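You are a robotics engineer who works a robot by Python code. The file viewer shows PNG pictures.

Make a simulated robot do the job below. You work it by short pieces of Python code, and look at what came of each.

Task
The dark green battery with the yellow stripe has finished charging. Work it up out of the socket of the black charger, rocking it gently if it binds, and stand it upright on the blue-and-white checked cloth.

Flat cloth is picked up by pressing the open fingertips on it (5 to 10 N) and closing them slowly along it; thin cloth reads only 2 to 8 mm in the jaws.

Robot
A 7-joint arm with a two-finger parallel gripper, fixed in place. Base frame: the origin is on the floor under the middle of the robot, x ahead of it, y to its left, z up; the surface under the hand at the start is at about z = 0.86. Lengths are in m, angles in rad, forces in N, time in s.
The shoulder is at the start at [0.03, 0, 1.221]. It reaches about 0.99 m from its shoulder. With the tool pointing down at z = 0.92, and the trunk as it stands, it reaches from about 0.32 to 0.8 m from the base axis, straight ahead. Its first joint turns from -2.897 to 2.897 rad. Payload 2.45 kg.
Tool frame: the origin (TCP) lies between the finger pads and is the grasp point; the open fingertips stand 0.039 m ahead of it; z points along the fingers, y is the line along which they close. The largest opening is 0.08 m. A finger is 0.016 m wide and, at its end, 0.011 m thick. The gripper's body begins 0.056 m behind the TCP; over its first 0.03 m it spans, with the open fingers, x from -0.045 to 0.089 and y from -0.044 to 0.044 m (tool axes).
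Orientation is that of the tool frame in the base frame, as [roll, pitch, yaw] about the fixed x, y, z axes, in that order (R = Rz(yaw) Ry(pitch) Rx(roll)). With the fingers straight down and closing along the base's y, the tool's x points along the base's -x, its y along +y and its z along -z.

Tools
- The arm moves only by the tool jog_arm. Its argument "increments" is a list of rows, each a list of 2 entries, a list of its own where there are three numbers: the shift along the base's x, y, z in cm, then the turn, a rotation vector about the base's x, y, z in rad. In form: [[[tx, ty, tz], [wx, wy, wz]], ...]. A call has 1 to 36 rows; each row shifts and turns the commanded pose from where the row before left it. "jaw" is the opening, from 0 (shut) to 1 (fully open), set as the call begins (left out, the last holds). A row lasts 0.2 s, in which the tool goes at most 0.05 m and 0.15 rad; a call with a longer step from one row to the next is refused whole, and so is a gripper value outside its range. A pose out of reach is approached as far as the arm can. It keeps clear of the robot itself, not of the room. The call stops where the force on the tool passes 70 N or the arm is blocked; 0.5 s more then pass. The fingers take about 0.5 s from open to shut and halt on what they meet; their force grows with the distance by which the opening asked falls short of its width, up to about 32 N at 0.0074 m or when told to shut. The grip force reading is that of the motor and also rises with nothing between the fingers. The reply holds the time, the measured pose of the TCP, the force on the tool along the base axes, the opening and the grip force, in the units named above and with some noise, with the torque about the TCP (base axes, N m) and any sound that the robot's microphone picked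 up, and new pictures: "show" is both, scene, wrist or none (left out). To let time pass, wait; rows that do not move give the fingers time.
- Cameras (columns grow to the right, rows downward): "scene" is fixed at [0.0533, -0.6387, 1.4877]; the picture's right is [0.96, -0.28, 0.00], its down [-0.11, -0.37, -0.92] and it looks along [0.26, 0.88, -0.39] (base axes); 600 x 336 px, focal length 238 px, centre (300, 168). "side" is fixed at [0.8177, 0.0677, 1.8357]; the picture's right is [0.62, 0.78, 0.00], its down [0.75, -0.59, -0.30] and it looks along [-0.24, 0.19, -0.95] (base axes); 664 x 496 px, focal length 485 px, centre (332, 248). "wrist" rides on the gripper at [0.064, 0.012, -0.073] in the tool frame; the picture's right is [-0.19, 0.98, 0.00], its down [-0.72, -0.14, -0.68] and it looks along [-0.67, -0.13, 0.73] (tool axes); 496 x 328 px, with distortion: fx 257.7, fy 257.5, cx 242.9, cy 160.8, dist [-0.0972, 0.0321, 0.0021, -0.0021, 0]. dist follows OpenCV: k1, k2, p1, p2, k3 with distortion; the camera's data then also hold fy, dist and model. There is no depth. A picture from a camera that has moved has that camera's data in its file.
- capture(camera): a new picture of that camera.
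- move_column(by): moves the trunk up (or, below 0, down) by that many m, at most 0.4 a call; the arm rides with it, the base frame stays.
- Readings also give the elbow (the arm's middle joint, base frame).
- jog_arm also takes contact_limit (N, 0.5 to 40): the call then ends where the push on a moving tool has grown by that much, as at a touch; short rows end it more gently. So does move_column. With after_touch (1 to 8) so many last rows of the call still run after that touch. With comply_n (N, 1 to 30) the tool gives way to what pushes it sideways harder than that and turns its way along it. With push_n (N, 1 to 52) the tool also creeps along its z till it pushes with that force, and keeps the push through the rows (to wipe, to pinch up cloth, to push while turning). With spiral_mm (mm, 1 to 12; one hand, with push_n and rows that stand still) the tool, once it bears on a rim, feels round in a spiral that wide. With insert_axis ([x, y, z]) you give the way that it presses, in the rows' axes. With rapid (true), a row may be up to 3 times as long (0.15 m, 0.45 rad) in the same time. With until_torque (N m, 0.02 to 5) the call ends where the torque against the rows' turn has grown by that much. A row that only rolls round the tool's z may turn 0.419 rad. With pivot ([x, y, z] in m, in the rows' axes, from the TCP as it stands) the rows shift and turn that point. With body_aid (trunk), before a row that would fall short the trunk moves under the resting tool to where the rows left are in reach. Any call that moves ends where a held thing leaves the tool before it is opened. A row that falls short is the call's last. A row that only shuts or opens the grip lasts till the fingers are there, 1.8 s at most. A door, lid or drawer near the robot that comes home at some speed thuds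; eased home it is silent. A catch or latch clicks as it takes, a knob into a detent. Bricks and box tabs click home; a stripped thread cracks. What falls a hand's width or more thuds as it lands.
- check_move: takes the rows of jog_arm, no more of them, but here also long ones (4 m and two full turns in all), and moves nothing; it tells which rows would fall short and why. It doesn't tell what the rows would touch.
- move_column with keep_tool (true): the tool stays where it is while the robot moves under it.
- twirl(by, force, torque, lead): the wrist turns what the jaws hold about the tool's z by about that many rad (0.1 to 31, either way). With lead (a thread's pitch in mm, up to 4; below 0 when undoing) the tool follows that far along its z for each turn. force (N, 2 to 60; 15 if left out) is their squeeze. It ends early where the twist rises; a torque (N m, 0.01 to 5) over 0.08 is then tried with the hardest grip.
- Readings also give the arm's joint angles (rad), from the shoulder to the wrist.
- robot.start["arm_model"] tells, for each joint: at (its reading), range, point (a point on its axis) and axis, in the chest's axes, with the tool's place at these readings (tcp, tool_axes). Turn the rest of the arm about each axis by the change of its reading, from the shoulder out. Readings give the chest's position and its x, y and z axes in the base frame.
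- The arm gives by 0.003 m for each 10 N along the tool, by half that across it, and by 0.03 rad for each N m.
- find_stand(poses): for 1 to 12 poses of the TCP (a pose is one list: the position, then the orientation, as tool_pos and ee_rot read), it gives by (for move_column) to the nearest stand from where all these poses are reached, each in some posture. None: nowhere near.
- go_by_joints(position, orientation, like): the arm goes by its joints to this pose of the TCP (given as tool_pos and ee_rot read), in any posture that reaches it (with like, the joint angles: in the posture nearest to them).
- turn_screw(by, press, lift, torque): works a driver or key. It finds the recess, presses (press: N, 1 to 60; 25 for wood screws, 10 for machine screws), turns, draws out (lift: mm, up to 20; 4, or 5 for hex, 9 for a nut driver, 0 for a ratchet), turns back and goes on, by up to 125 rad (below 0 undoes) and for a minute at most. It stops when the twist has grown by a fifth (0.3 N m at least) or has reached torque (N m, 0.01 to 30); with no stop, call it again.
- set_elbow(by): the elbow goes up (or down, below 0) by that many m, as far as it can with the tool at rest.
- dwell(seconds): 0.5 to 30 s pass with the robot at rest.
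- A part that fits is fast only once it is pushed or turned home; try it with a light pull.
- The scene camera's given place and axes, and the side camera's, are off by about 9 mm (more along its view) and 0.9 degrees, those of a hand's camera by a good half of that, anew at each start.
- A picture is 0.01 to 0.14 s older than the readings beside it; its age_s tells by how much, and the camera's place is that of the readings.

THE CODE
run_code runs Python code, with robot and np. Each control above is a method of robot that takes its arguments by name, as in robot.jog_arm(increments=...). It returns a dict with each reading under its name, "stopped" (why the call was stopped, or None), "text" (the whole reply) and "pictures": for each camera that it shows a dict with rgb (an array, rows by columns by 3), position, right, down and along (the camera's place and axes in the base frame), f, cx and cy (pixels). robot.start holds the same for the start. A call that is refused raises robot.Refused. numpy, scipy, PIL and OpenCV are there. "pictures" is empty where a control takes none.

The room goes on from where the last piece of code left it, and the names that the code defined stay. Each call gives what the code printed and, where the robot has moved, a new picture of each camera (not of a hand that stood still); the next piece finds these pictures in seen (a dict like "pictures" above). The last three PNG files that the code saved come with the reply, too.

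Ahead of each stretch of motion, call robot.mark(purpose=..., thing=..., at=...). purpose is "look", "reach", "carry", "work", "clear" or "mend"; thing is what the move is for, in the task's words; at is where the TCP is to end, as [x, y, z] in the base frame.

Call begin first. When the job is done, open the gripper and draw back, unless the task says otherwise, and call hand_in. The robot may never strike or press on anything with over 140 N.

Request:
begin()

```text
The code runs in /workdir/runs/start0.
clock: 0.0
tool_pos: [0.4, 0.3038, 1.2777]
ee_rot: [-3.141, 0.0, -3.141]
force: [-0.1, -0.1, 0.1]
ft_torque: [0.03, -0.03, -0.02]
gripper_width: 0.08
grip_force: 0.0
joint angles: [-0.408, 0.225, 0.323, 1.806, -0.079, 1.122, 0.759]
elbow: [0.1418, 0.0636, 1.6095]
trunk travel left (down, up): [-0.25, 0.29]
chest position: [0.0, -0.0002, 1.2208]
chest axes: [[1.0, 0.0005, -0.0003], [-0.0005, 1.0, -0.0001], [0.0003, 0.0001, 1.0]]
at 0 s; pictures: scene, wrist, side
```

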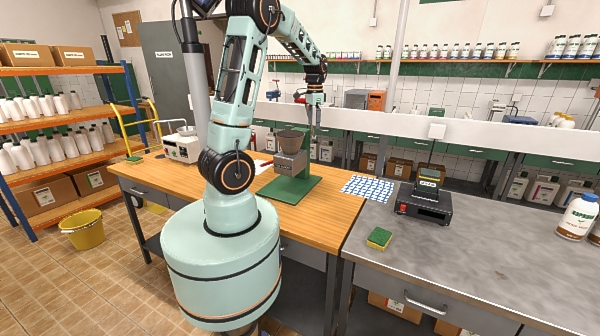

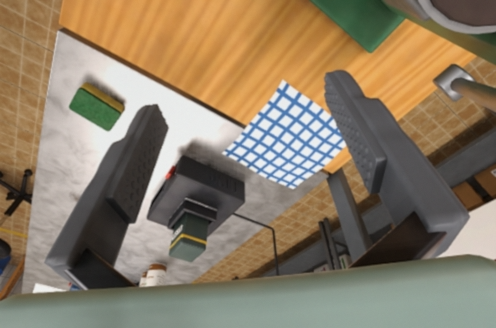

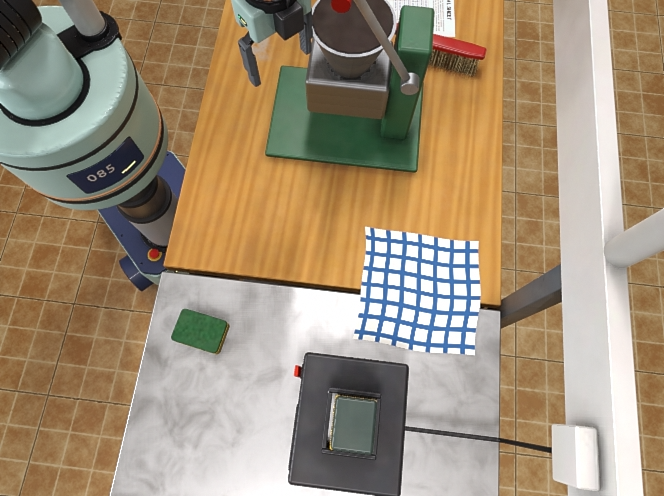

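```python
import cv2
from PIL import Image
print(robot.start.keys())
P=robot.start['pictures']
for k,v in P.items():
    print(k,{a:(b if a!='rgb' else b.shape) for a,b in v.items()})
def crop(p,box,s,name):
    im=Image.fromarray(np.asarray(p['rgb']).astype(np.uint8)).crop(box)
    im=im.resize((im.width*s,im.height*s),Image.BICUBIC); im.save(name)
crop(P['scene'],(330,140,480,250),7,'a.png')
crop(P['side'],(270,330,430,496),6,'b.png')
crop(P['wrist'],(120,130,280,290),6,'c.png')
print(robot.start['arm_model'])
```

```text
dict_keys(['stopped', 'text', 'clock', 'tool_pos', 'ee_rot', 'force', 'ft_torque', 'gripper_width', 'grip_force', 'joint angles', 'elbow', 'trunk travel left (down, up)', 'chest position', 'chest axes', 'pictures', 'arm_model'])
scene {'position': array([ 0.0533, -0.6387,  1.4877]), 'right': array([ 0.9598, -0.2808,  0.    ]), 'down': array([-0.109 , -0.3725, -0.9216]), 'along': array([ 0.2588,  0.8845, -0.3881]), 'f': 238.1, 'cx': 300.0, 'cy': 168.0, 'age_s': 0.031, 'rgb': (336, 600, 3)}
wrist {'position': array([0.3384, 0.316 , 1.3511]), 'right': array([1.916e-01, 9.814e-01, 3.000e-04]), 'down': array([ 0.7181, -0.1404,  0.6816]), 'along': array([ 0.6691, -0.1304, -0.7317]), 'f': 257.7, 'cx': 242.9, 'cy': 160.8, 'fy': 257.5, 'dist': array([-0.0972,  0.0321,  0.0021, -0.0021,  0.    ]), 'model': 'radial', 'age_s': 0.046, 'rgb': (328, 496, 3)}
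side {'position': array([0.8177, 0.0677, 1.8357]), 'right': array([0.6202, 0.7845, 0.    ]), 'down': array([ 0.7473, -0.5908, -0.3042]), 'along': array([-0.2387,  0.1887, -0.9526]), 'f': 484.8, 'cx': 332.0, 'cy': 248.0, 'age_s': 0.062, 'rgb': (496, 664, 3)}
{'at': [-0.40876, 0.22445, 0.32306, 1.80642, -0.07854, 1.12294, 0.75835], 'range': [[-2.86234, 2.86234], [-1.46608, 2.05949], [-2.56563, 2.56563], [0.03491, 2.56563], [-2.86234, 2.86234], [-2.00713, 2.00713], [-3.00197, 3.00197]], 'point': [[0.0297, -0.0001, -0.1728], [0.0297, -0.0001, 0.0003], [0.0545, 0.0106, 0.1189], [0.1409, 0.0618, 0.3874], [0.2339, 0.1455, 0.3711], [0.4005, 0.3034, 0.261], [0.4006, 0.3034, 0.191]], 'axis': [[0.0003, 0.0001, -1.0], [-0.3975, 0.9176, 0.0], [0.2039, 0.0884, 0.975], [-0.6611, 0.747, 0.0706], [0.6546, 0.6201, -0.4325], [-0.6878, 0.7259, -0.0002], [0.0006, 0.0003, -1.0]], 'slides': [False, False, False, False, False, False, False], 'tcp': [0.4006, 0.3035, 0.0574], 'tool_axes': [[-1.0, -0.0001, -0.0006], [-0.0001, 1.0, 0.0003], [0.0006, 0.0003, -1.0]]}
at 0 s; pictures: a.png, b.png, c.png
```

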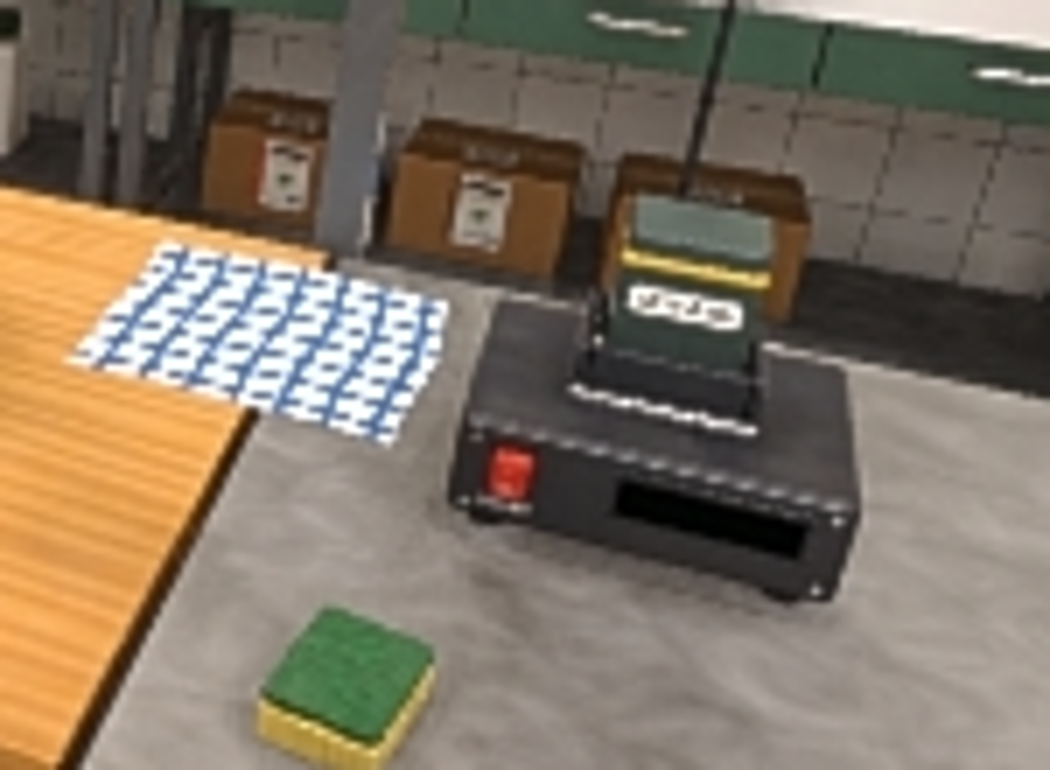

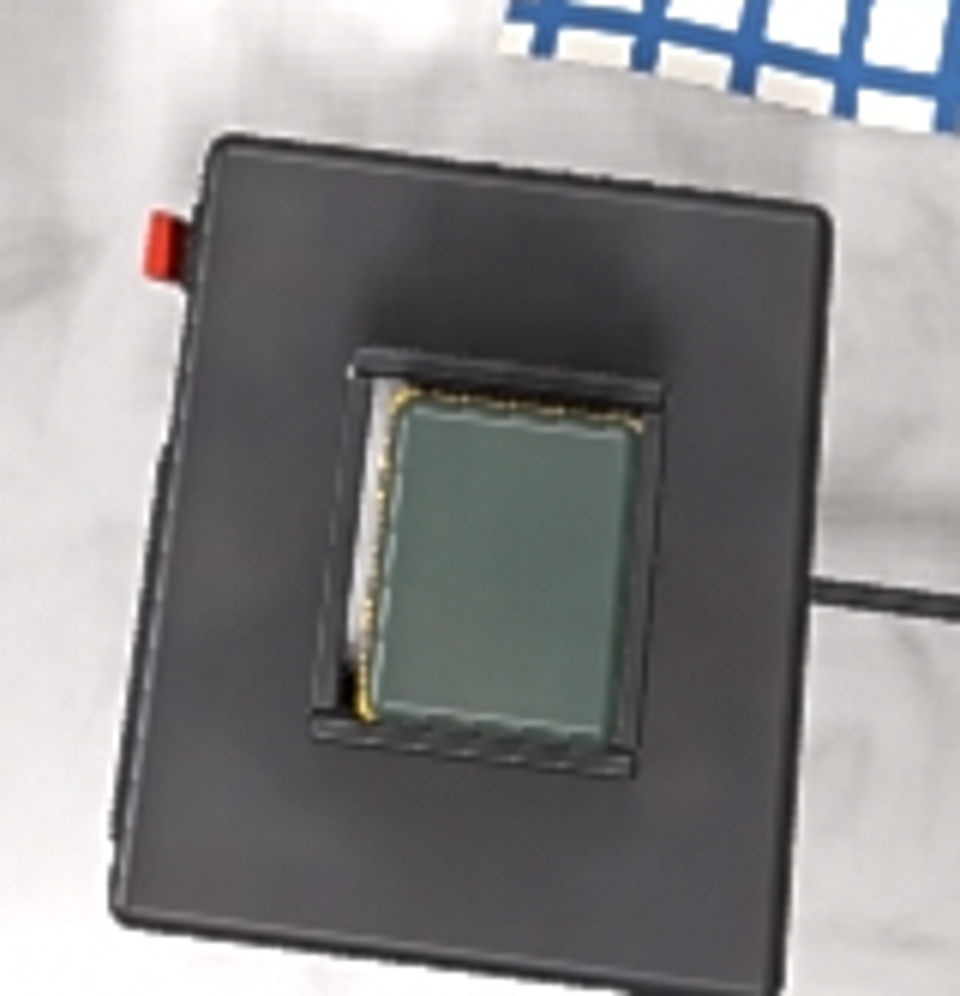

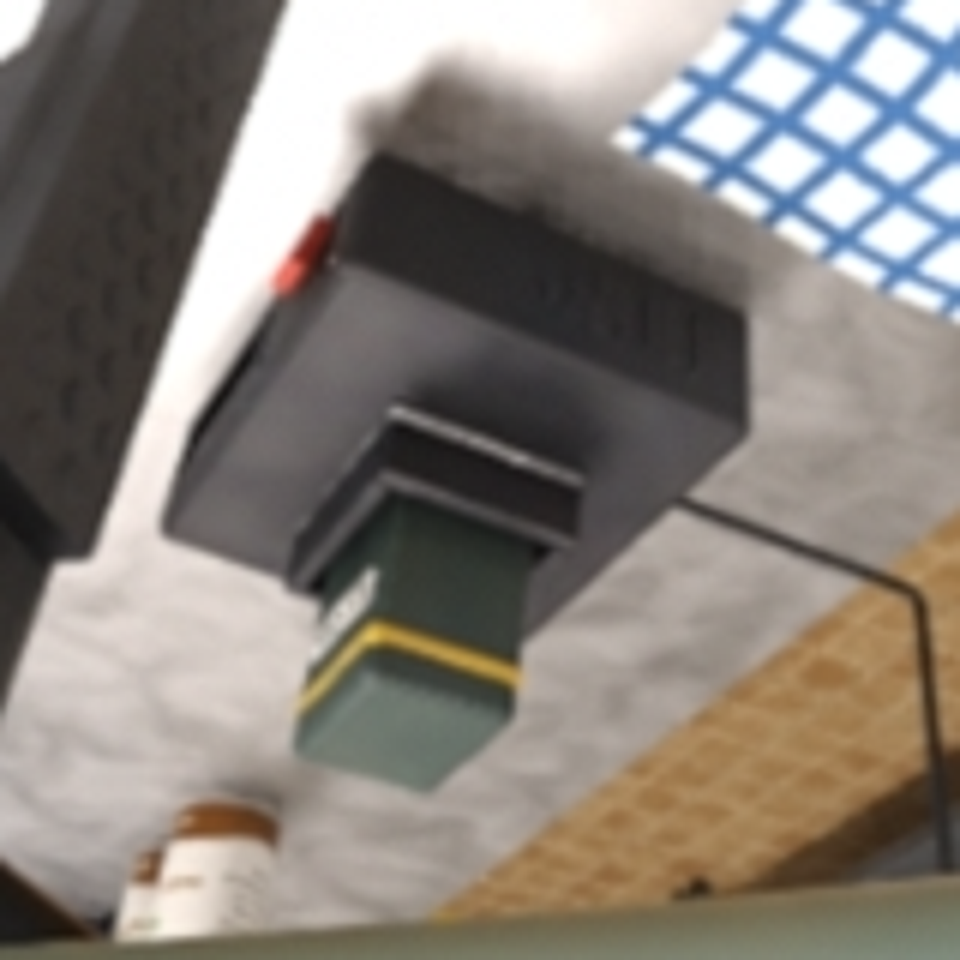

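```python
def ray(p,u,v):
    if 'dist' in p:
        K=np.array([[p['f'],0,p['cx']],[0,p['fy'],p['cy']],[0,0,1]])
        x,y=cv2.undistortPoints(np.array([[[u,v]]],float),K,np.array(p['dist'],float))[0,0]
    else:
        x=(u-p['cx'])/p['f']; y=(v-p['cy'])/p['f']
    d=x*np.array(p['right'])+y*np.array(p['down'])+np.array(p['along'])
    return np.array(p['position']),d/np.linalg.norm(d)
def proj(p,X):
    d=np.array(X)-p['position']; z=d@p['along']; x=d@p['right']/z; y=d@p['down']/z
    if 'dist' in p:
        k1,k2,p1,p2,k3=p['dist']; r2=x*x+y*y; r=1+k1*r2+k2*r2*r2
        x,y=x*r+2*p1*x*y+p2*(r2+2*x*x), y*r+p1*(r2+2*y*y)+2*p2*x*y
        return np.array([p['f']*x+p['cx'],p['fy']*y+p['cy']])
    return np.array([p['f']*x+p['cx'],p['f']*y+p['cy']])
def tri(rs):
    A=np.zeros((3,3));b=np.zeros(3)
    for o,d in rs:
        M=np.eye(3)-np.outer(d,d);A+=M;b+=M@o
    X=np.linalg.solve(A,b)
    return X,[round(float(np.linalg.norm(np.cross(X-o,d))),4) for o,d in rs]
def onz(r,z):
    o,d=r;return o+d*(z-o[2])/d[2]
np.set_printoptions(precision=4,suppress=True)
sc=lambda u,v:ray(P['scene'],330+u/7-.5,140+v/7-.5)
sd=lambda u,v:ray(P['side'],270+u/6-.5,330+v/6-.5)
wr=lambda u,v:ray(P['wrist'],120+u/6-.5,130+v/6-.5)
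pts={'FL':((630,235),(400,403),(375,670)),'BL':((637,197),(640,430),(515,705)),'BR':((772,215),(607,748),(428,793)),'FR':((772,258),(372,718),(297,750)),
'chFL':((465,420),(215,135),(338,265)),'chBL':((500,298),(832,208),(750,430)),'chFR':((858,512),(112,920),(163,532)),
'colFL':((585,345),(355,350),(385,480)),'colBL':((595,292),(665,385),(575,545)),'colFR':((762,378),(312,737),(288,585))}
for k,(a,b,c) in pts.items():
    print(k,*tri([sc(*a),sd(*b),wr(*c)]),'| side+wrist',*tri([sd(*b),wr(*c)]),'| sc+side',*tri([sc(*a),sd(*b)]))
cl={'a':((68,360),(366,227),(283,79)),'b':((165,243),(479,241),(346,148)),'c':((448,300),(475,354),(293,189)),'d':((392,442),(353,339),(222,154))}
for k,(a,b,c) in cl.items():
    print(k,*tri([sc(*a),ray(P['side'],*b),ray(P['wrist'],*c)]),onz(ray(P['side'],*b),0.86),onz(ray(P['wrist'],*c),0.86))
crop(P['side'],(330,200,520,380),5,'a.png')
crop(P['scene'],(200,0,600,260),3,'b.png')
crop(P['side'],(0,0,664,496),2,'c.png')
```

```text
FL [0.8045 0.0907 1.073 ] [0.0144, 0.0161, 0.0049] | side+wrist [0.8163 0.0817 1.0596] [0.0038, 0.0038] | sc+side [0.8042 0.0886 1.0785] [0.0149, 0.0149]
BL [0.8454 0.1326 1.0729] [0.0155, 0.0163, 0.0082] | side+wrist [0.8586 0.1242 1.0554] [0.002, 0.002] | sc+side [0.846  0.1312 1.0813] [0.0149, 0.0149]
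BR [0.8974 0.0799 1.0779] [0.0145, 0.0159, 0.0074] | side+wrist [0.9109 0.0705 1.0621] [0.0031, 0.0031] | sc+side [0.897  0.0782 1.086 ] [0.0143, 0.0143]
FR [0.8581 0.0392 1.0739] [0.0135, 0.0152, 0.0059] | side+wrist [0.87   0.0293 1.0602] [0.0031, 0.0031] | sc+side [0.8579 0.0378 1.0803] [0.0138, 0.0138]
chFL [0.7101 0.0937 0.9599] [0.0133, 0.0145, 0.0033] | side+wrist [0.7197 0.0852 0.9443] [0.0012, 0.0012] | sc+side [0.7112 0.0934 0.9627] [0.0137, 0.0137]
chBL [0.8373 0.2241 0.9611] [0.0157, 0.0168, 0.0063] | side+wrist [0.8513 0.2182 0.9411] [0.002, 0.002] | sc+side [0.8385 0.2232 0.9668] [0.0158, 0.0158]
chFR [ 0.8616 -0.0527  0.9584] [0.0139, 0.0167, 0.0052] | side+wrist [ 0.8743 -0.0658  0.9417] [0.0039, 0.0039] | sc+side [ 0.861  -0.0543  0.9643] [0.0149, 0.0149]
colFL [0.7859 0.0898 1.0022] [0.0134, 0.0153, 0.0043] | side+wrist [0.7968 0.0811 0.9874] [0.0033, 0.0033] | sc+side [0.7859 0.088  1.007 ] [0.0141, 0.0141]
colBL [0.8449 0.1501 1.0012] [0.0142, 0.0154, 0.0052] | side+wrist [0.8574 0.1427 0.9852] [0.0023, 0.0023] | sc+side [0.8454 0.1489 1.0064] [0.0144, 0.0144]
colFR [0.8548 0.0216 1.0021] [0.0151, 0.0176, 0.0079] | side+wrist [0.8687 0.0092 0.9821] [0.0029, 0.0029] | sc+side [0.8552 0.0201 1.0104] [0.0154, 0.0154]
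a [0.5714 0.3514 0.8852] [0.0173, 0.0184, 0.0037] [0.5813 0.3474 0.86  ] [0.5799 0.3521 0.86  ]
b [0.7402 0.4913 0.9083] [0.0287, 0.0175, 0.0177] [0.7545 0.5154 0.86  ] [0.7938 0.4933 0.86  ]
c [0.9027 0.3503 0.8889] [0.0185, 0.0193, 0.0074] [0.9207 0.3462 0.86  ] [0.9259 0.3504 0.86  ]
d [0.7374 0.186  0.8845] [0.0163, 0.0181, 0.0033] [0.7485 0.1757 0.86  ] [0.7541 0.1809 0.86  ]
at 0 s; pictures: a.png, b.png, c.png
```

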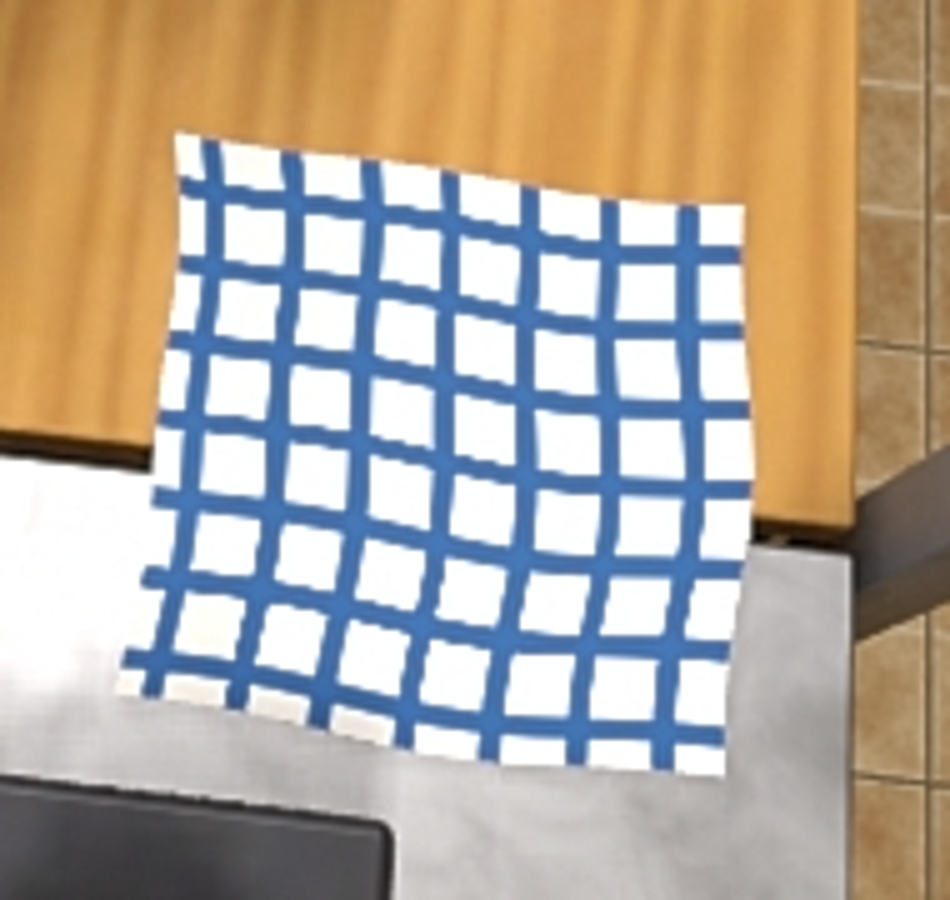

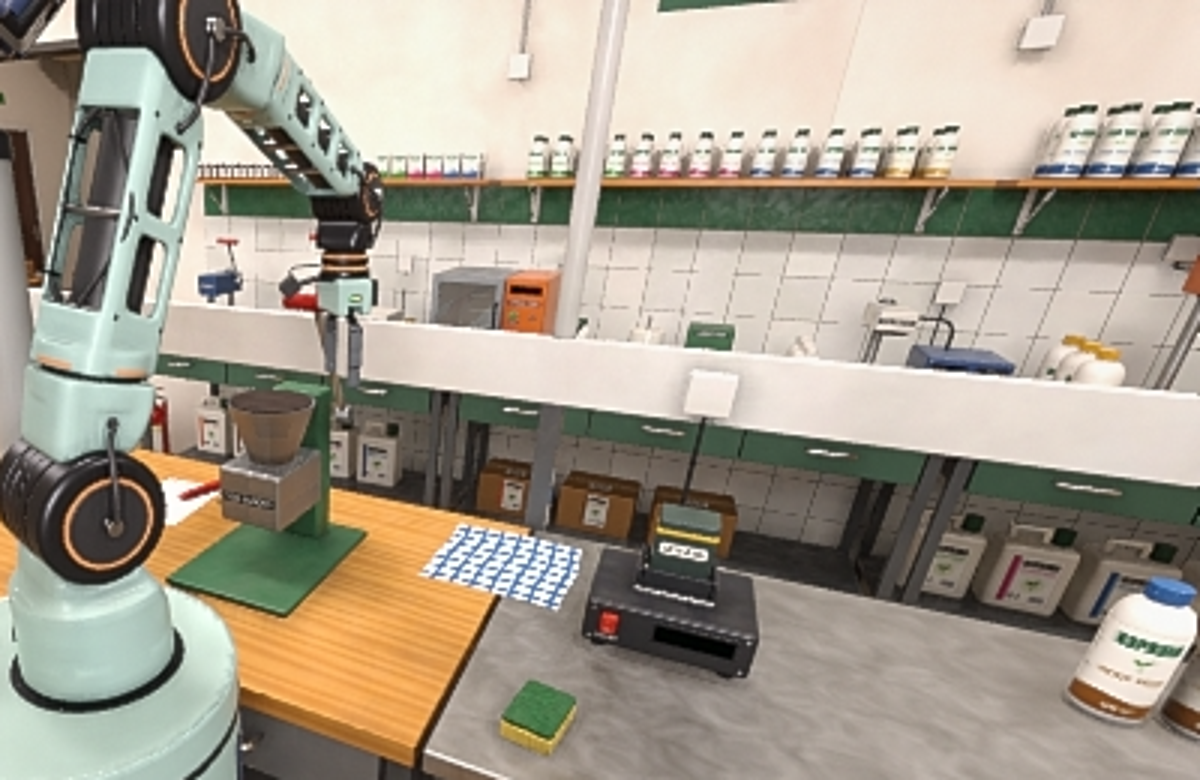

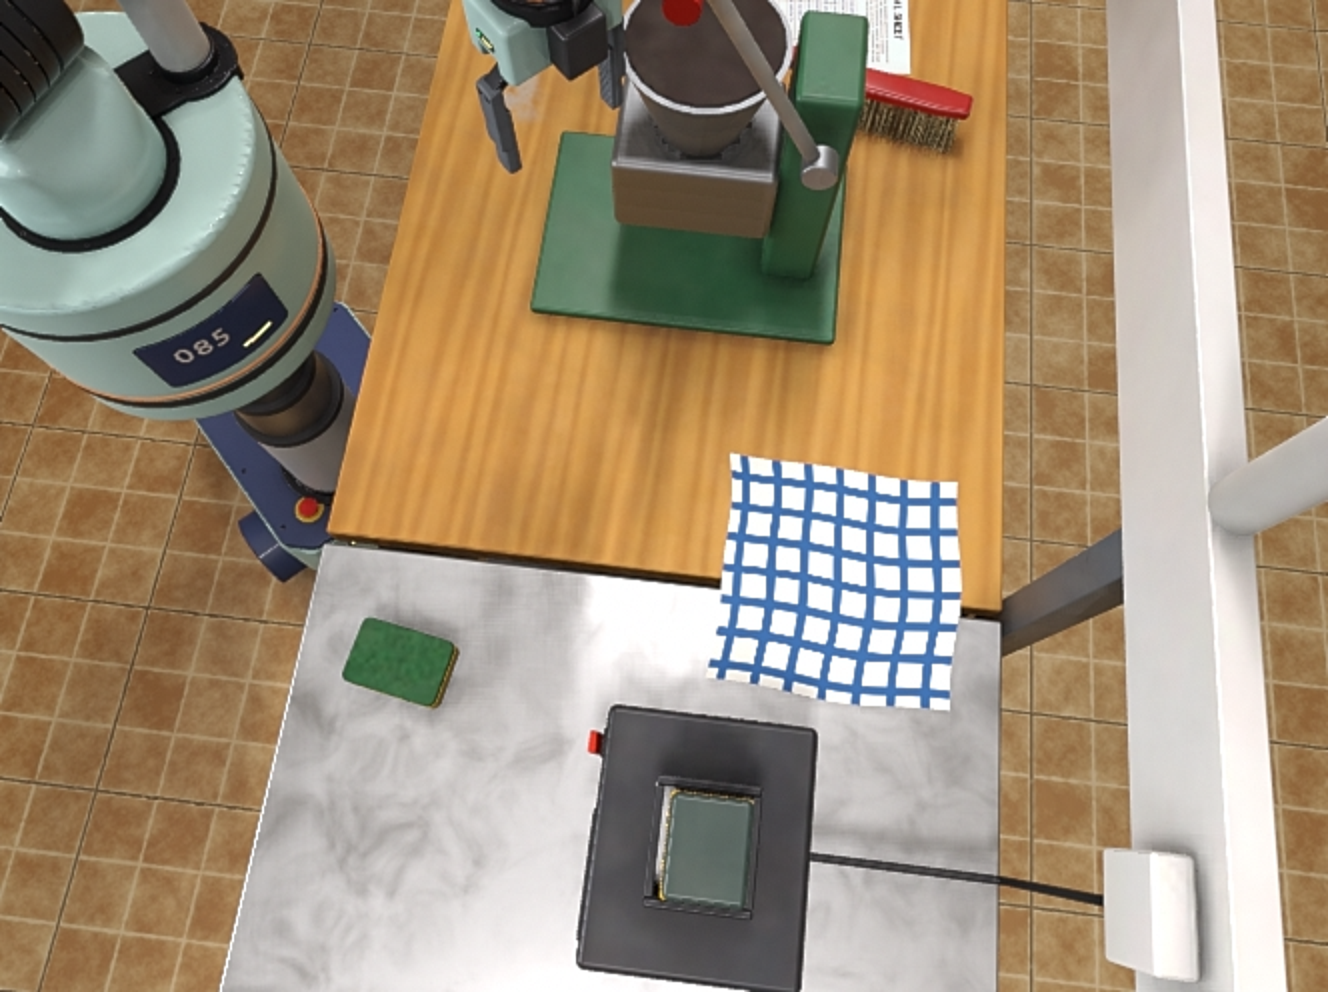

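```python
from scipy.spatial.transform import Rotation as Rot, Slerp
def Rtool(yaw,th):
    o=np.array([np.cos(yaw),np.sin(yaw),0]); y=np.array([-np.sin(yaw),np.cos(yaw),0])
    z=o*np.sin(th)+np.array([0,0,-np.cos(th)]); x=np.cross(y,z)
    return np.stack([x,y,z],1)
eul=lambda R:Rot.from_matrix(R).as_euler('xyz')
Rof=lambda e:Rot.from_euler('xyz',e).as_matrix()
p0=np.array(robot.start['tool_pos']);R0=Rof(robot.start['ee_rot'])
def rows_between(pa,Ra,pb,Rb,n=1):
    w=Rot.from_matrix(Rb@Ra.T).as_rotvec()
    return [[list((np.array(pb)-pa)*100/n),list(w/n)] for _ in range(n)]
G=np.array([0.863,0.076,1.032])
for th in (30,40,45,50,60):
    R=Rtool(np.radians(-44.5),np.radians(th))
    pre=G-R[:,2]*0.12
    rows=rows_between(p0,R0,pre,R,4)+rows_between(pre,R,G,R,2)+rows_between(G,R,G+[0,0,0.10],R,2)
    r=robot.check_move(increments=rows)
    print(th,r['text'] if isinstance(r,dict) else r)
S=lambda u,v:ray(P['side'],u,v); C=lambda u,v:ray(P['scene'],u,v); W=lambda u,v:ray(P['wrist'],u,v)
print('knob',tri([S(341,5),C(297,101)]))
print('pivot',tri([S(410,83),C(314,139)]),tri([S(410,83),W(447,85)]))
print('coltop',tri([S(428,52),C(310,130)]))
print('base',onz(S(267,155),.87),onz(S(418,171),.87),onz(W(372,52),.87))
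print('seam',onz(S(165,270),.86),onz(S(360,290),.86),onz(S(500,307),.86), onz(W(60,30),.86),onz(W(243,125),.86))
```

```text
30 every row is in reach
40 every row is in reach
45 every row is in reach
50 every row is in reach
60 every row is in reach
knob (array([0.3803, 0.4188, 1.3205]), [0.0419, 0.0419])
pivot (array([0.4776, 0.5069, 1.1315]), [0.0145, 0.0145]) (array([0.4867, 0.5007, 1.1195]), [0.0019, 0.0019])
coltop (array([0.4679, 0.5472, 1.1705]), [0.0147, 0.0147])
base [0.3153 0.2803 0.87  ] [0.5535 0.518  0.87  ] [0.5488 0.5238 0.87  ]
seam [ 0.3952 -0.0417  0.86  ] [0.68   0.2499 0.86  ] [0.8839 0.4509 0.86  ] [ 0.399  -0.0375  0.86  ] [0.6764 0.2504 0.86  ]
at 0 s; pictures: scene, wrist, side
```

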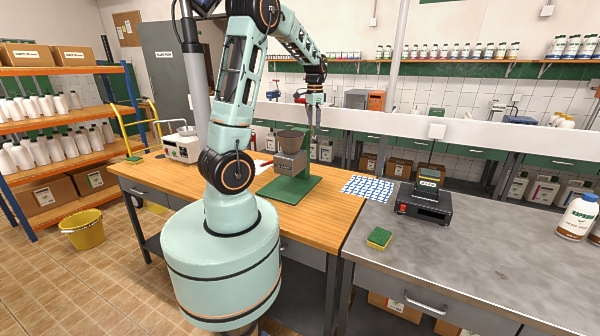

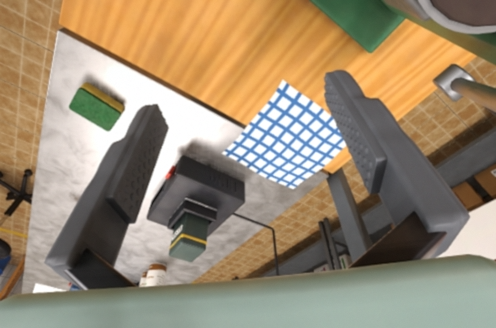

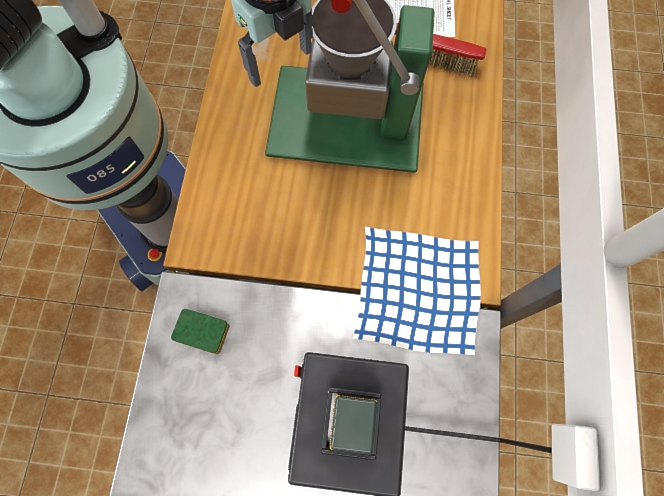

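```python
state={'p':p0,'R':R0}
def upd(r):
    state['p']=np.array(r['tool_pos']);state['R']=Rof(r['ee_rot']);return r
def brief(r):
    print('t',r['clock'],'pos',np.array(r['tool_pos']),'F',r['force'],'T',r['ft_torque'],'w',r['gripper_width'],'g',r['grip_force'],'stop',r['stopped'])
def ease(n):
    t=np.linspace(0,1,n+1); return t*t*(3-2*t)
def rows_from(ps,Rs):
    return [[list(map(float,(ps[i+1]-ps[i])*100)),list(map(float,Rot.from_matrix(Rs[i+1]@Rs[i].T).as_rotvec()))] for i in range(len(ps)-1)]
def bez(cp,s):
    cp=[np.array(c,float) for c in cp]
    while len(cp)>1: cp=[a*(1-s)+b*s for a,b in zip(cp[:-1],cp[1:])]
    return cp[0]
def path(cp,Rb,n,rs=lambda s:s):
    Ra=state['R'];w=Rot.from_matrix(Rb@Ra.T).as_rotvec()
    s=ease(n)
    return rows_from([bez([state['p']]+list(cp),k) for k in s],[Rot.from_rotvec(w*rs(k)).as_matrix()@Ra for k in s])
yaw=np.radians(-44.6);th=np.radians(45)
Rg=Rtool(yaw,th);o=np.array([np.cos(yaw),np.sin(yaw),0]);yv=Rg[:,1]
pre=G-o*0.11+[0,0,0.045]
rows=path([[0.58,0.19,1.22],pre],Rg,18)
print(pre,max(np.linalg.norm(r[0]) for r in rows),robot.check_move(increments=rows)['text'])
robot.mark(purpose='reach',thing='dark green battery with the yellow stripe',at=list(map(float,pre)))
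r=upd(robot.jog_arm(increments=rows,jaw=1.0));print(r['text'])
```

```text
[0.7847 0.1532 1.077 ] 3.834779602299835 every row is in reach
clock: 4.1
tool_pos: [0.7859, 0.1528, 1.0763]
ee_rot: [3.139, 0.782, 2.365]
force: [-0.1, 0.3, -0.1]
ft_torque: [-0.01, 0.03, 0.01]
gripper_width: 0.08
grip_force: 0.0
joint angles: [-0.518, 1.044, -0.291, 1.14, -0.691, 0.773, 1.644]
elbow: [0.3554, 0.1727, 1.3898]
joints allow a turn about the tool's z of: [2.094, -4.887]
trunk travel left (down, up): [-0.25, 0.29]
chest position: [-0.0001, -0.0002, 1.2208]
chest axes: [[1.0, -0.0004, -0.0004], [0.0004, 1.0, -0.0002], [0.0004, 0.0002, 1.0]]
at 4 s; pictures: scene, wrist, side
```

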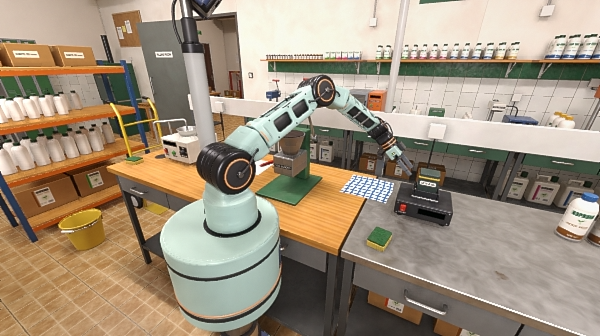

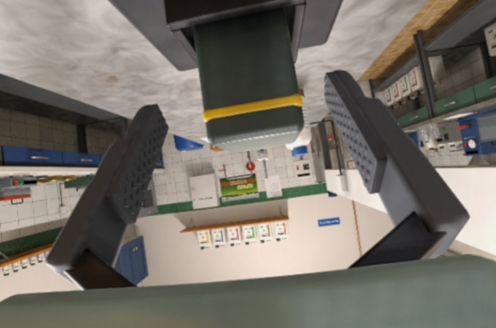

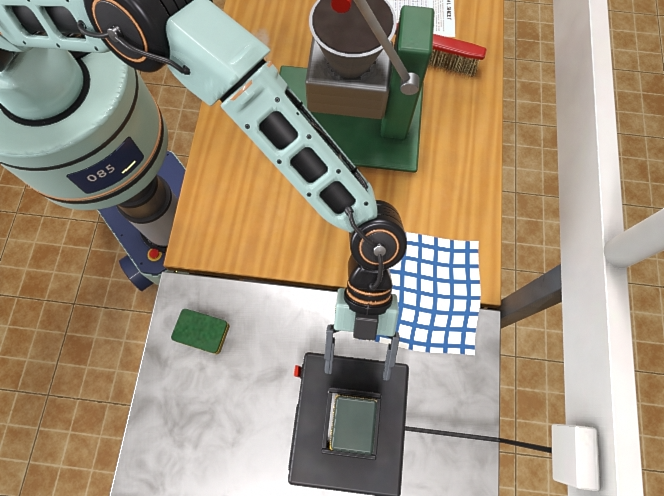

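```python
Q=dict(seen)
print({a:b for a,b in Q['wrist'].items() if a!='rgb'})
def crop2(p,box,s,name,gam=1.0,marks=()):
    a=np.asarray(p['rgb']).astype(float)/255; a=(a**gam*255).astype(np.uint8)
    im=Image.fromarray(a).crop(box); im=np.array(im.resize((im.width*s,im.height*s),Image.BICUBIC))
    for X in marks:
        u,v=proj(p,X); cv2.circle(im,(int((u+.5-box[0])*s),int((v+.5-box[1])*s)),4,(255,0,0),-1)
    Image.fromarray(im).save(name)
cs=[[0.8163,0.0817,1.0596],[0.8586,0.1242,1.0554],[0.9109,0.0705,1.0621],[0.87,0.0293,1.0602],[0.7968,0.0811,0.9874],[0.8574,0.1427,0.9852]]
tips=[state['p']+state['R']@[0,s*0.04,0.039] for s in (1,-1)]
crop2(Q['wrist'],(130,0,370,170),5,'a.png',0.7,cs+tips)
crop2(Q['side'],(300,300,420,470),6,'b.png',0.8,cs+tips)
crop2(Q['scene'],(370,130,470,230),9,'c.png',0.8,cs+tips)
```

```text
{'position': array([0.7253, 0.2277, 1.0836]), 'right': array([0.7846, 0.6043, 0.1385]), 'down': array([-0.0809, -0.1217,  0.9893]), 'along': array([ 0.6147, -0.7874, -0.0466]), 'f': 257.7, 'cx': 242.9, 'cy': 160.8, 'fy': 257.5, 'dist': array([-0.0972,  0.0321,  0.0021, -0.0021,  0.    ]), 'model': 'radial', 'age_s': 0.027}
at 4 s; pictures: a.png, b.png, c.png
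```

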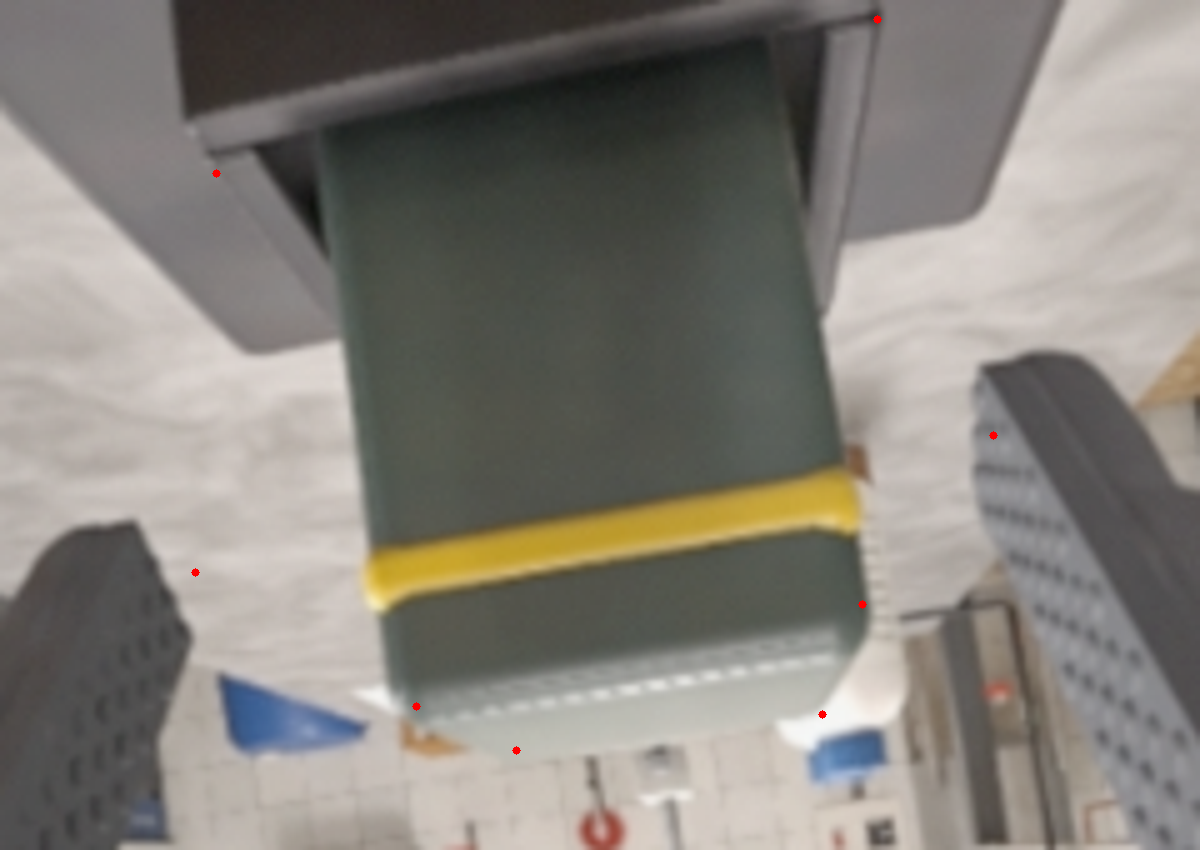

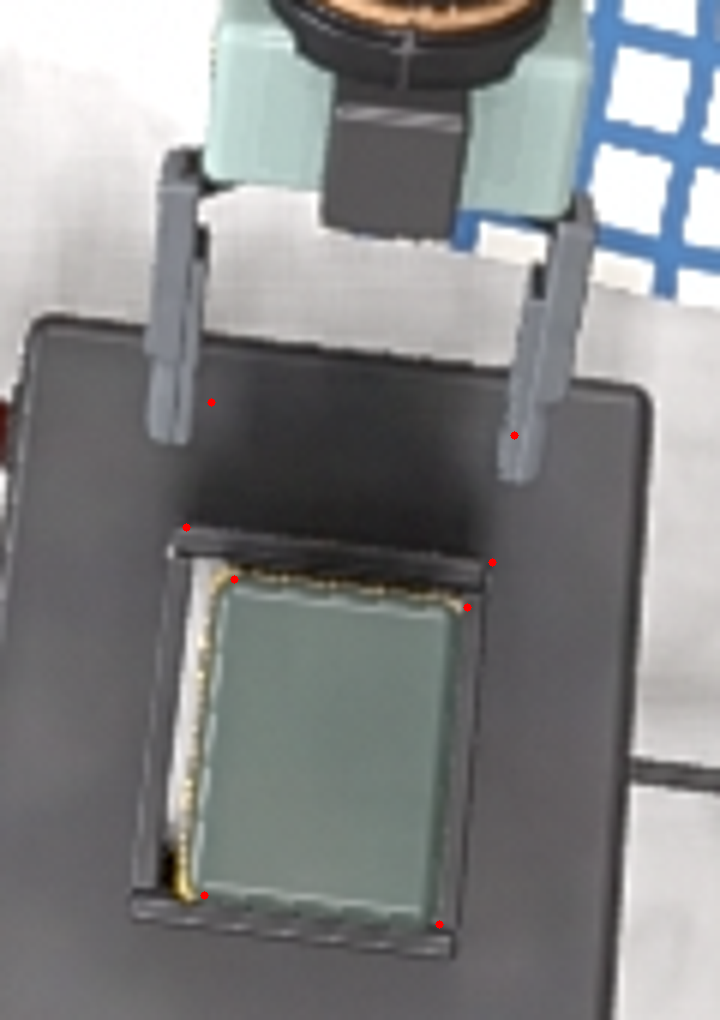

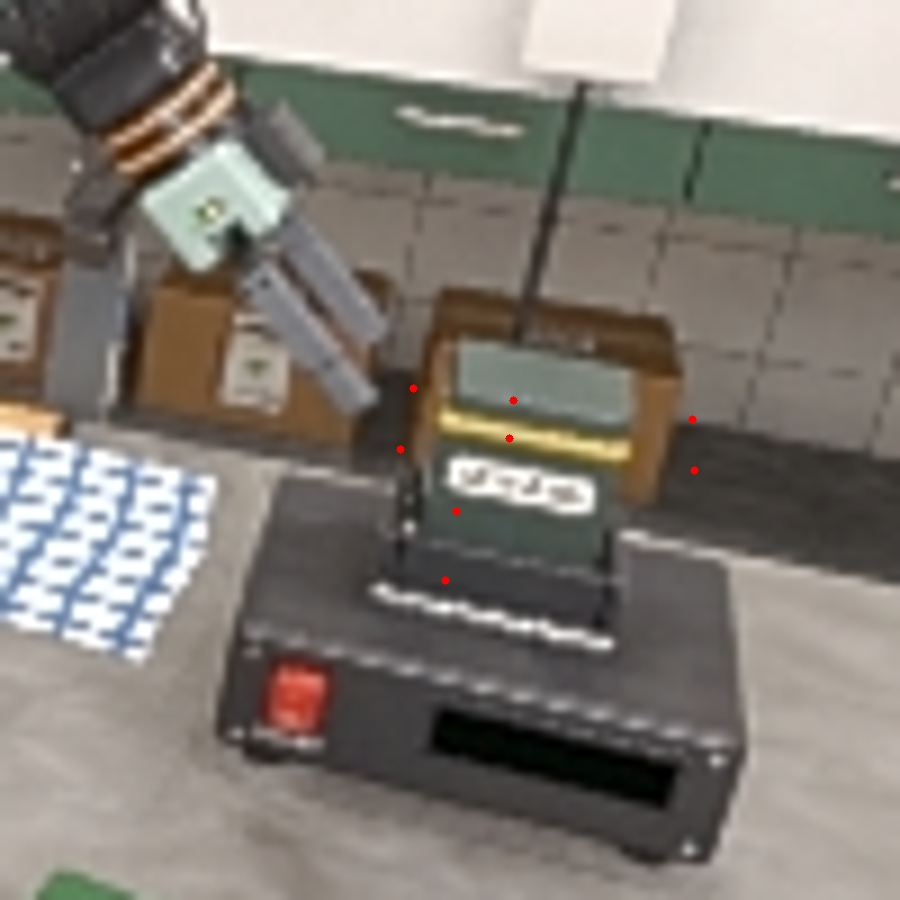

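```python
G=np.array([0.8615,0.0815,1.031])
rows=path([G-Rg[:,2]*0.04,G],Rg,9)+[[[0,0,0],[0,0,0]]]*2
robot.mark(purpose='reach',thing='dark green battery with the yellow stripe',at=list(map(float,G)))
r=upd(robot.jog_arm(increments=rows,show='both'));print(r['text'])
w=r['pictures']['wrist']
crop2(w,(0,0,496,328),2,'a.png',0.7)
s=robot.capture(camera='side')['pictures']['side']
crop2(s,(300,320,420,480),6,'b.png',0.8)
crop2(r['pictures']['scene'],(370,130,470,230),9,'c.png',0.8)
```

```text
clock: 7.1
tool_pos: [0.8618, 0.0827, 1.0315]
ee_rot: [-3.137, 0.789, 2.365]
force: [0.3, -0.6, -0.5]
mean force: [0.13, -0.01, -0.06]
ft_torque: [0.0, -0.01, 0.03]
gripper_width: 0.08
grip_force: 0.0
joint angles: [-0.326, 1.272, -0.222, 0.764, -0.665, 0.819, 1.473]
elbow: [0.4104, 0.12, 1.3044]
joints allow a turn about the tool's z of: [1.745, -4.538]
trunk travel left (down, up): [-0.25, 0.29]
chest position: [-0.0004, -0.0004, 1.2204]
chest axes: [[1.0, 0.0, -0.0003], [0.0, 1.0, 0.0], [0.0003, 0.0, 1.0]]
at 7 s; pictures: scene, wrist, side, a.png, b.png, c.png
```

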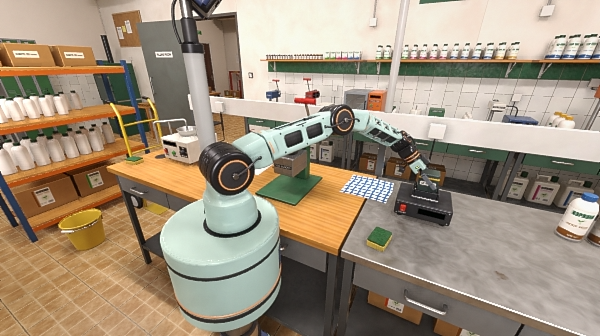

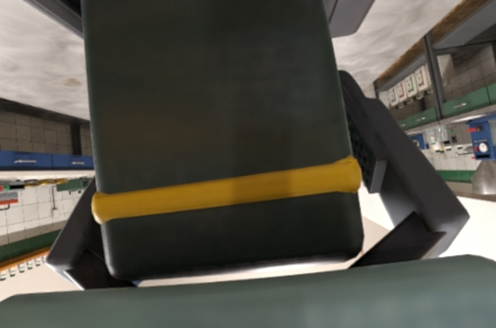

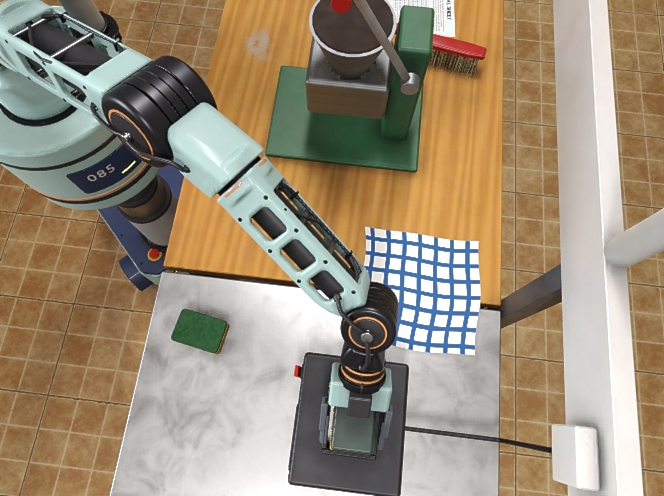

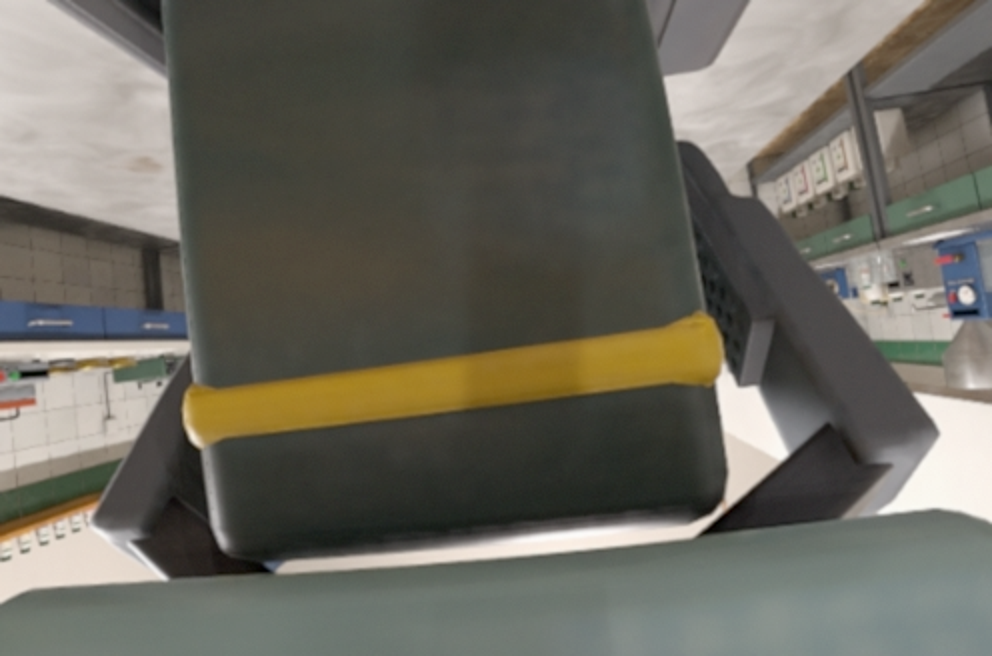

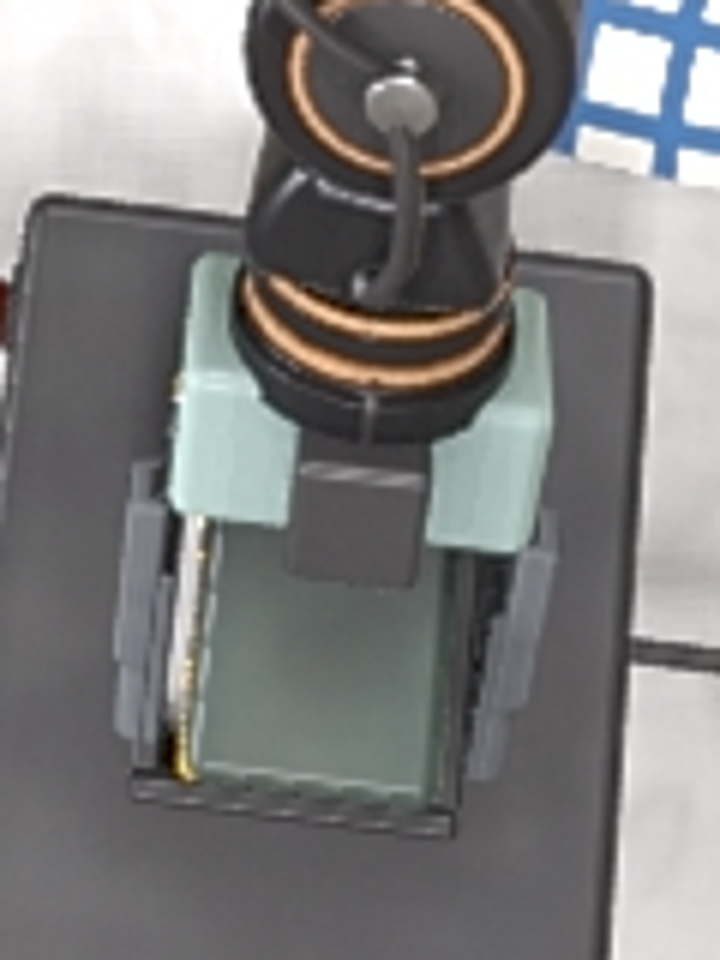

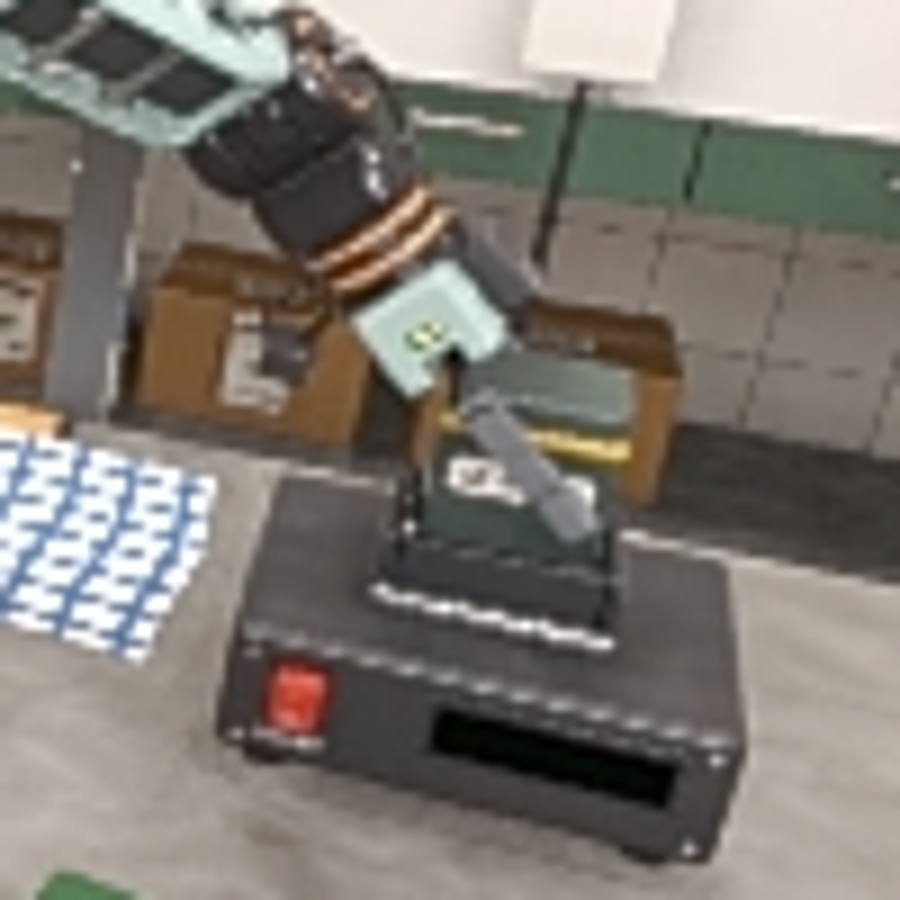

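```python
Wg=w
for a,b in (((368,580),(186,415)),((858,500),(720,348))):
    X,e=tri([ray(Q['wrist'],130+a[0]/5-.5,a[1]/5-.5),ray(Wg,b[0]/2-.5,b[1]/2-.5)])
    d=X-state['p'];print(X,e,'o,y,z',d@o,d@yv,d[2])
for s_ in (1,-1):
    print(proj(Wg,state['p']+state['R']@[0,s_*0.04,0.039]),proj(Wg,state['p']+state['R']@[0.008,s_*0.04,-0.015]))
crop2(P['wrist'],(0,40,496,328),2,'a.png',0.7,[p0+R0@[x,y,z] for x in (0.008,-0.008) for y in (.04,-.04) for z in (0.039,0,-0.015)])
```

```text
[0.8102 0.0836 1.0426] [0.0003, 0.0003] o,y,z -0.037385200343431804 -0.035616624821959646 0.011120396168974533
[0.8557 0.1292 1.0427] [0.0007, 0.0007] o,y,z -0.03697896085634411 0.028795518720129386 0.011249148239619089
[326.1515  86.233 ] [370.3677 146.319 ]
[166.7022 113.5747] [123.2874 181.4149]
at 7 s; pictures: a.png
```

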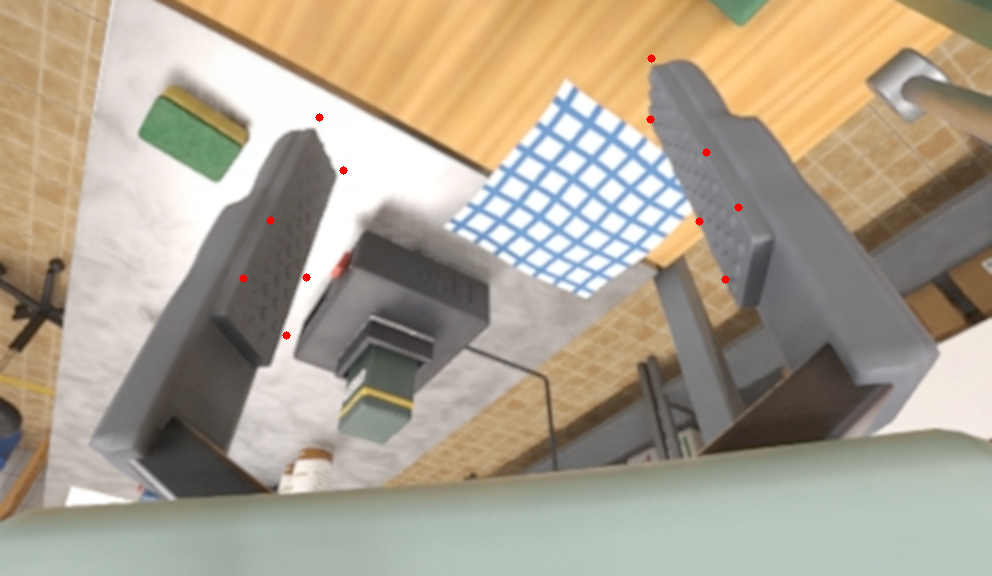

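```python
Z=[[0,0,0],[0,0,0]]
G2=state['p']-yv*0.002
robot.mark(purpose='reach',thing='dark green battery with the yellow stripe',at=list(map(float,G2)))
r=upd(robot.jog_arm(increments=[[list(-yv*0.2),[0,0,0]]]+[Z]*5,jaw=0.0));print(r['text'])
def loc(r):
    F=np.array(r.get('mean force',r['force']));T=np.array(r['ft_torque']);d=np.array(r['tool_pos'])-G2
    rv=Rot.from_matrix(Rof(r['ee_rot'])@Rg.T).as_rotvec()
    print('t %.1f d(o,y,z)mm %.1f %.1f %.1f | rot %.3f %.3f %.3f | F %.1f %.1f %.1f | T %.2f %.2f %.2f | w %.4f g %.1f'%(r['clock'],d@o*1e3,d@yv*1e3,d[2]*1e3,rv@o,rv@yv,rv[2],F@o,F@yv,F[2],T@o,T@yv,T[2],r['gripper_width'],r['grip_force']),r['stopped'], [l for l in r['text'].split('\n') if 'sound' in l or 'hear' in l])
loc(r)
```

```text
clock: 9.0
tool_pos: [0.8611, 0.078, 1.0317]
ee_rot: [-3.14, 0.787, 2.361]
force: [-1.9, -1.5, -0.6]
mean force: [-0.08, -0.2, 0.37]
ft_torque: [-0.23, -0.24, -0.05]
gripper_width: 0.0641
grip_force: 32.2
joint angles: [-0.33, 1.258, -0.227, 0.794, -0.667, 0.803, 1.482]
elbow: [0.4107, 0.1193, 1.3093]
joints allow a turn about the tool's z of: [1.745, -4.538]
trunk travel left (down, up): [-0.25, 0.29]
chest position: [0.0022, -0.0005, 1.221]
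chest axes: [[1.0, -0.0027, -0.0008], [0.0027, 1.0, 0.0], [0.0008, 0.0, 1.0]]
t 9.0 d(o,y,z)mm 2.8 -1.8 0.2 | rot -0.001 -0.002 -0.003 | F 0.1 -0.2 0.4 | T 0.00 -0.33 -0.05 | w 0.0641 g 32.2 None []
at 9 s; pictures: scene, wrist, side
```

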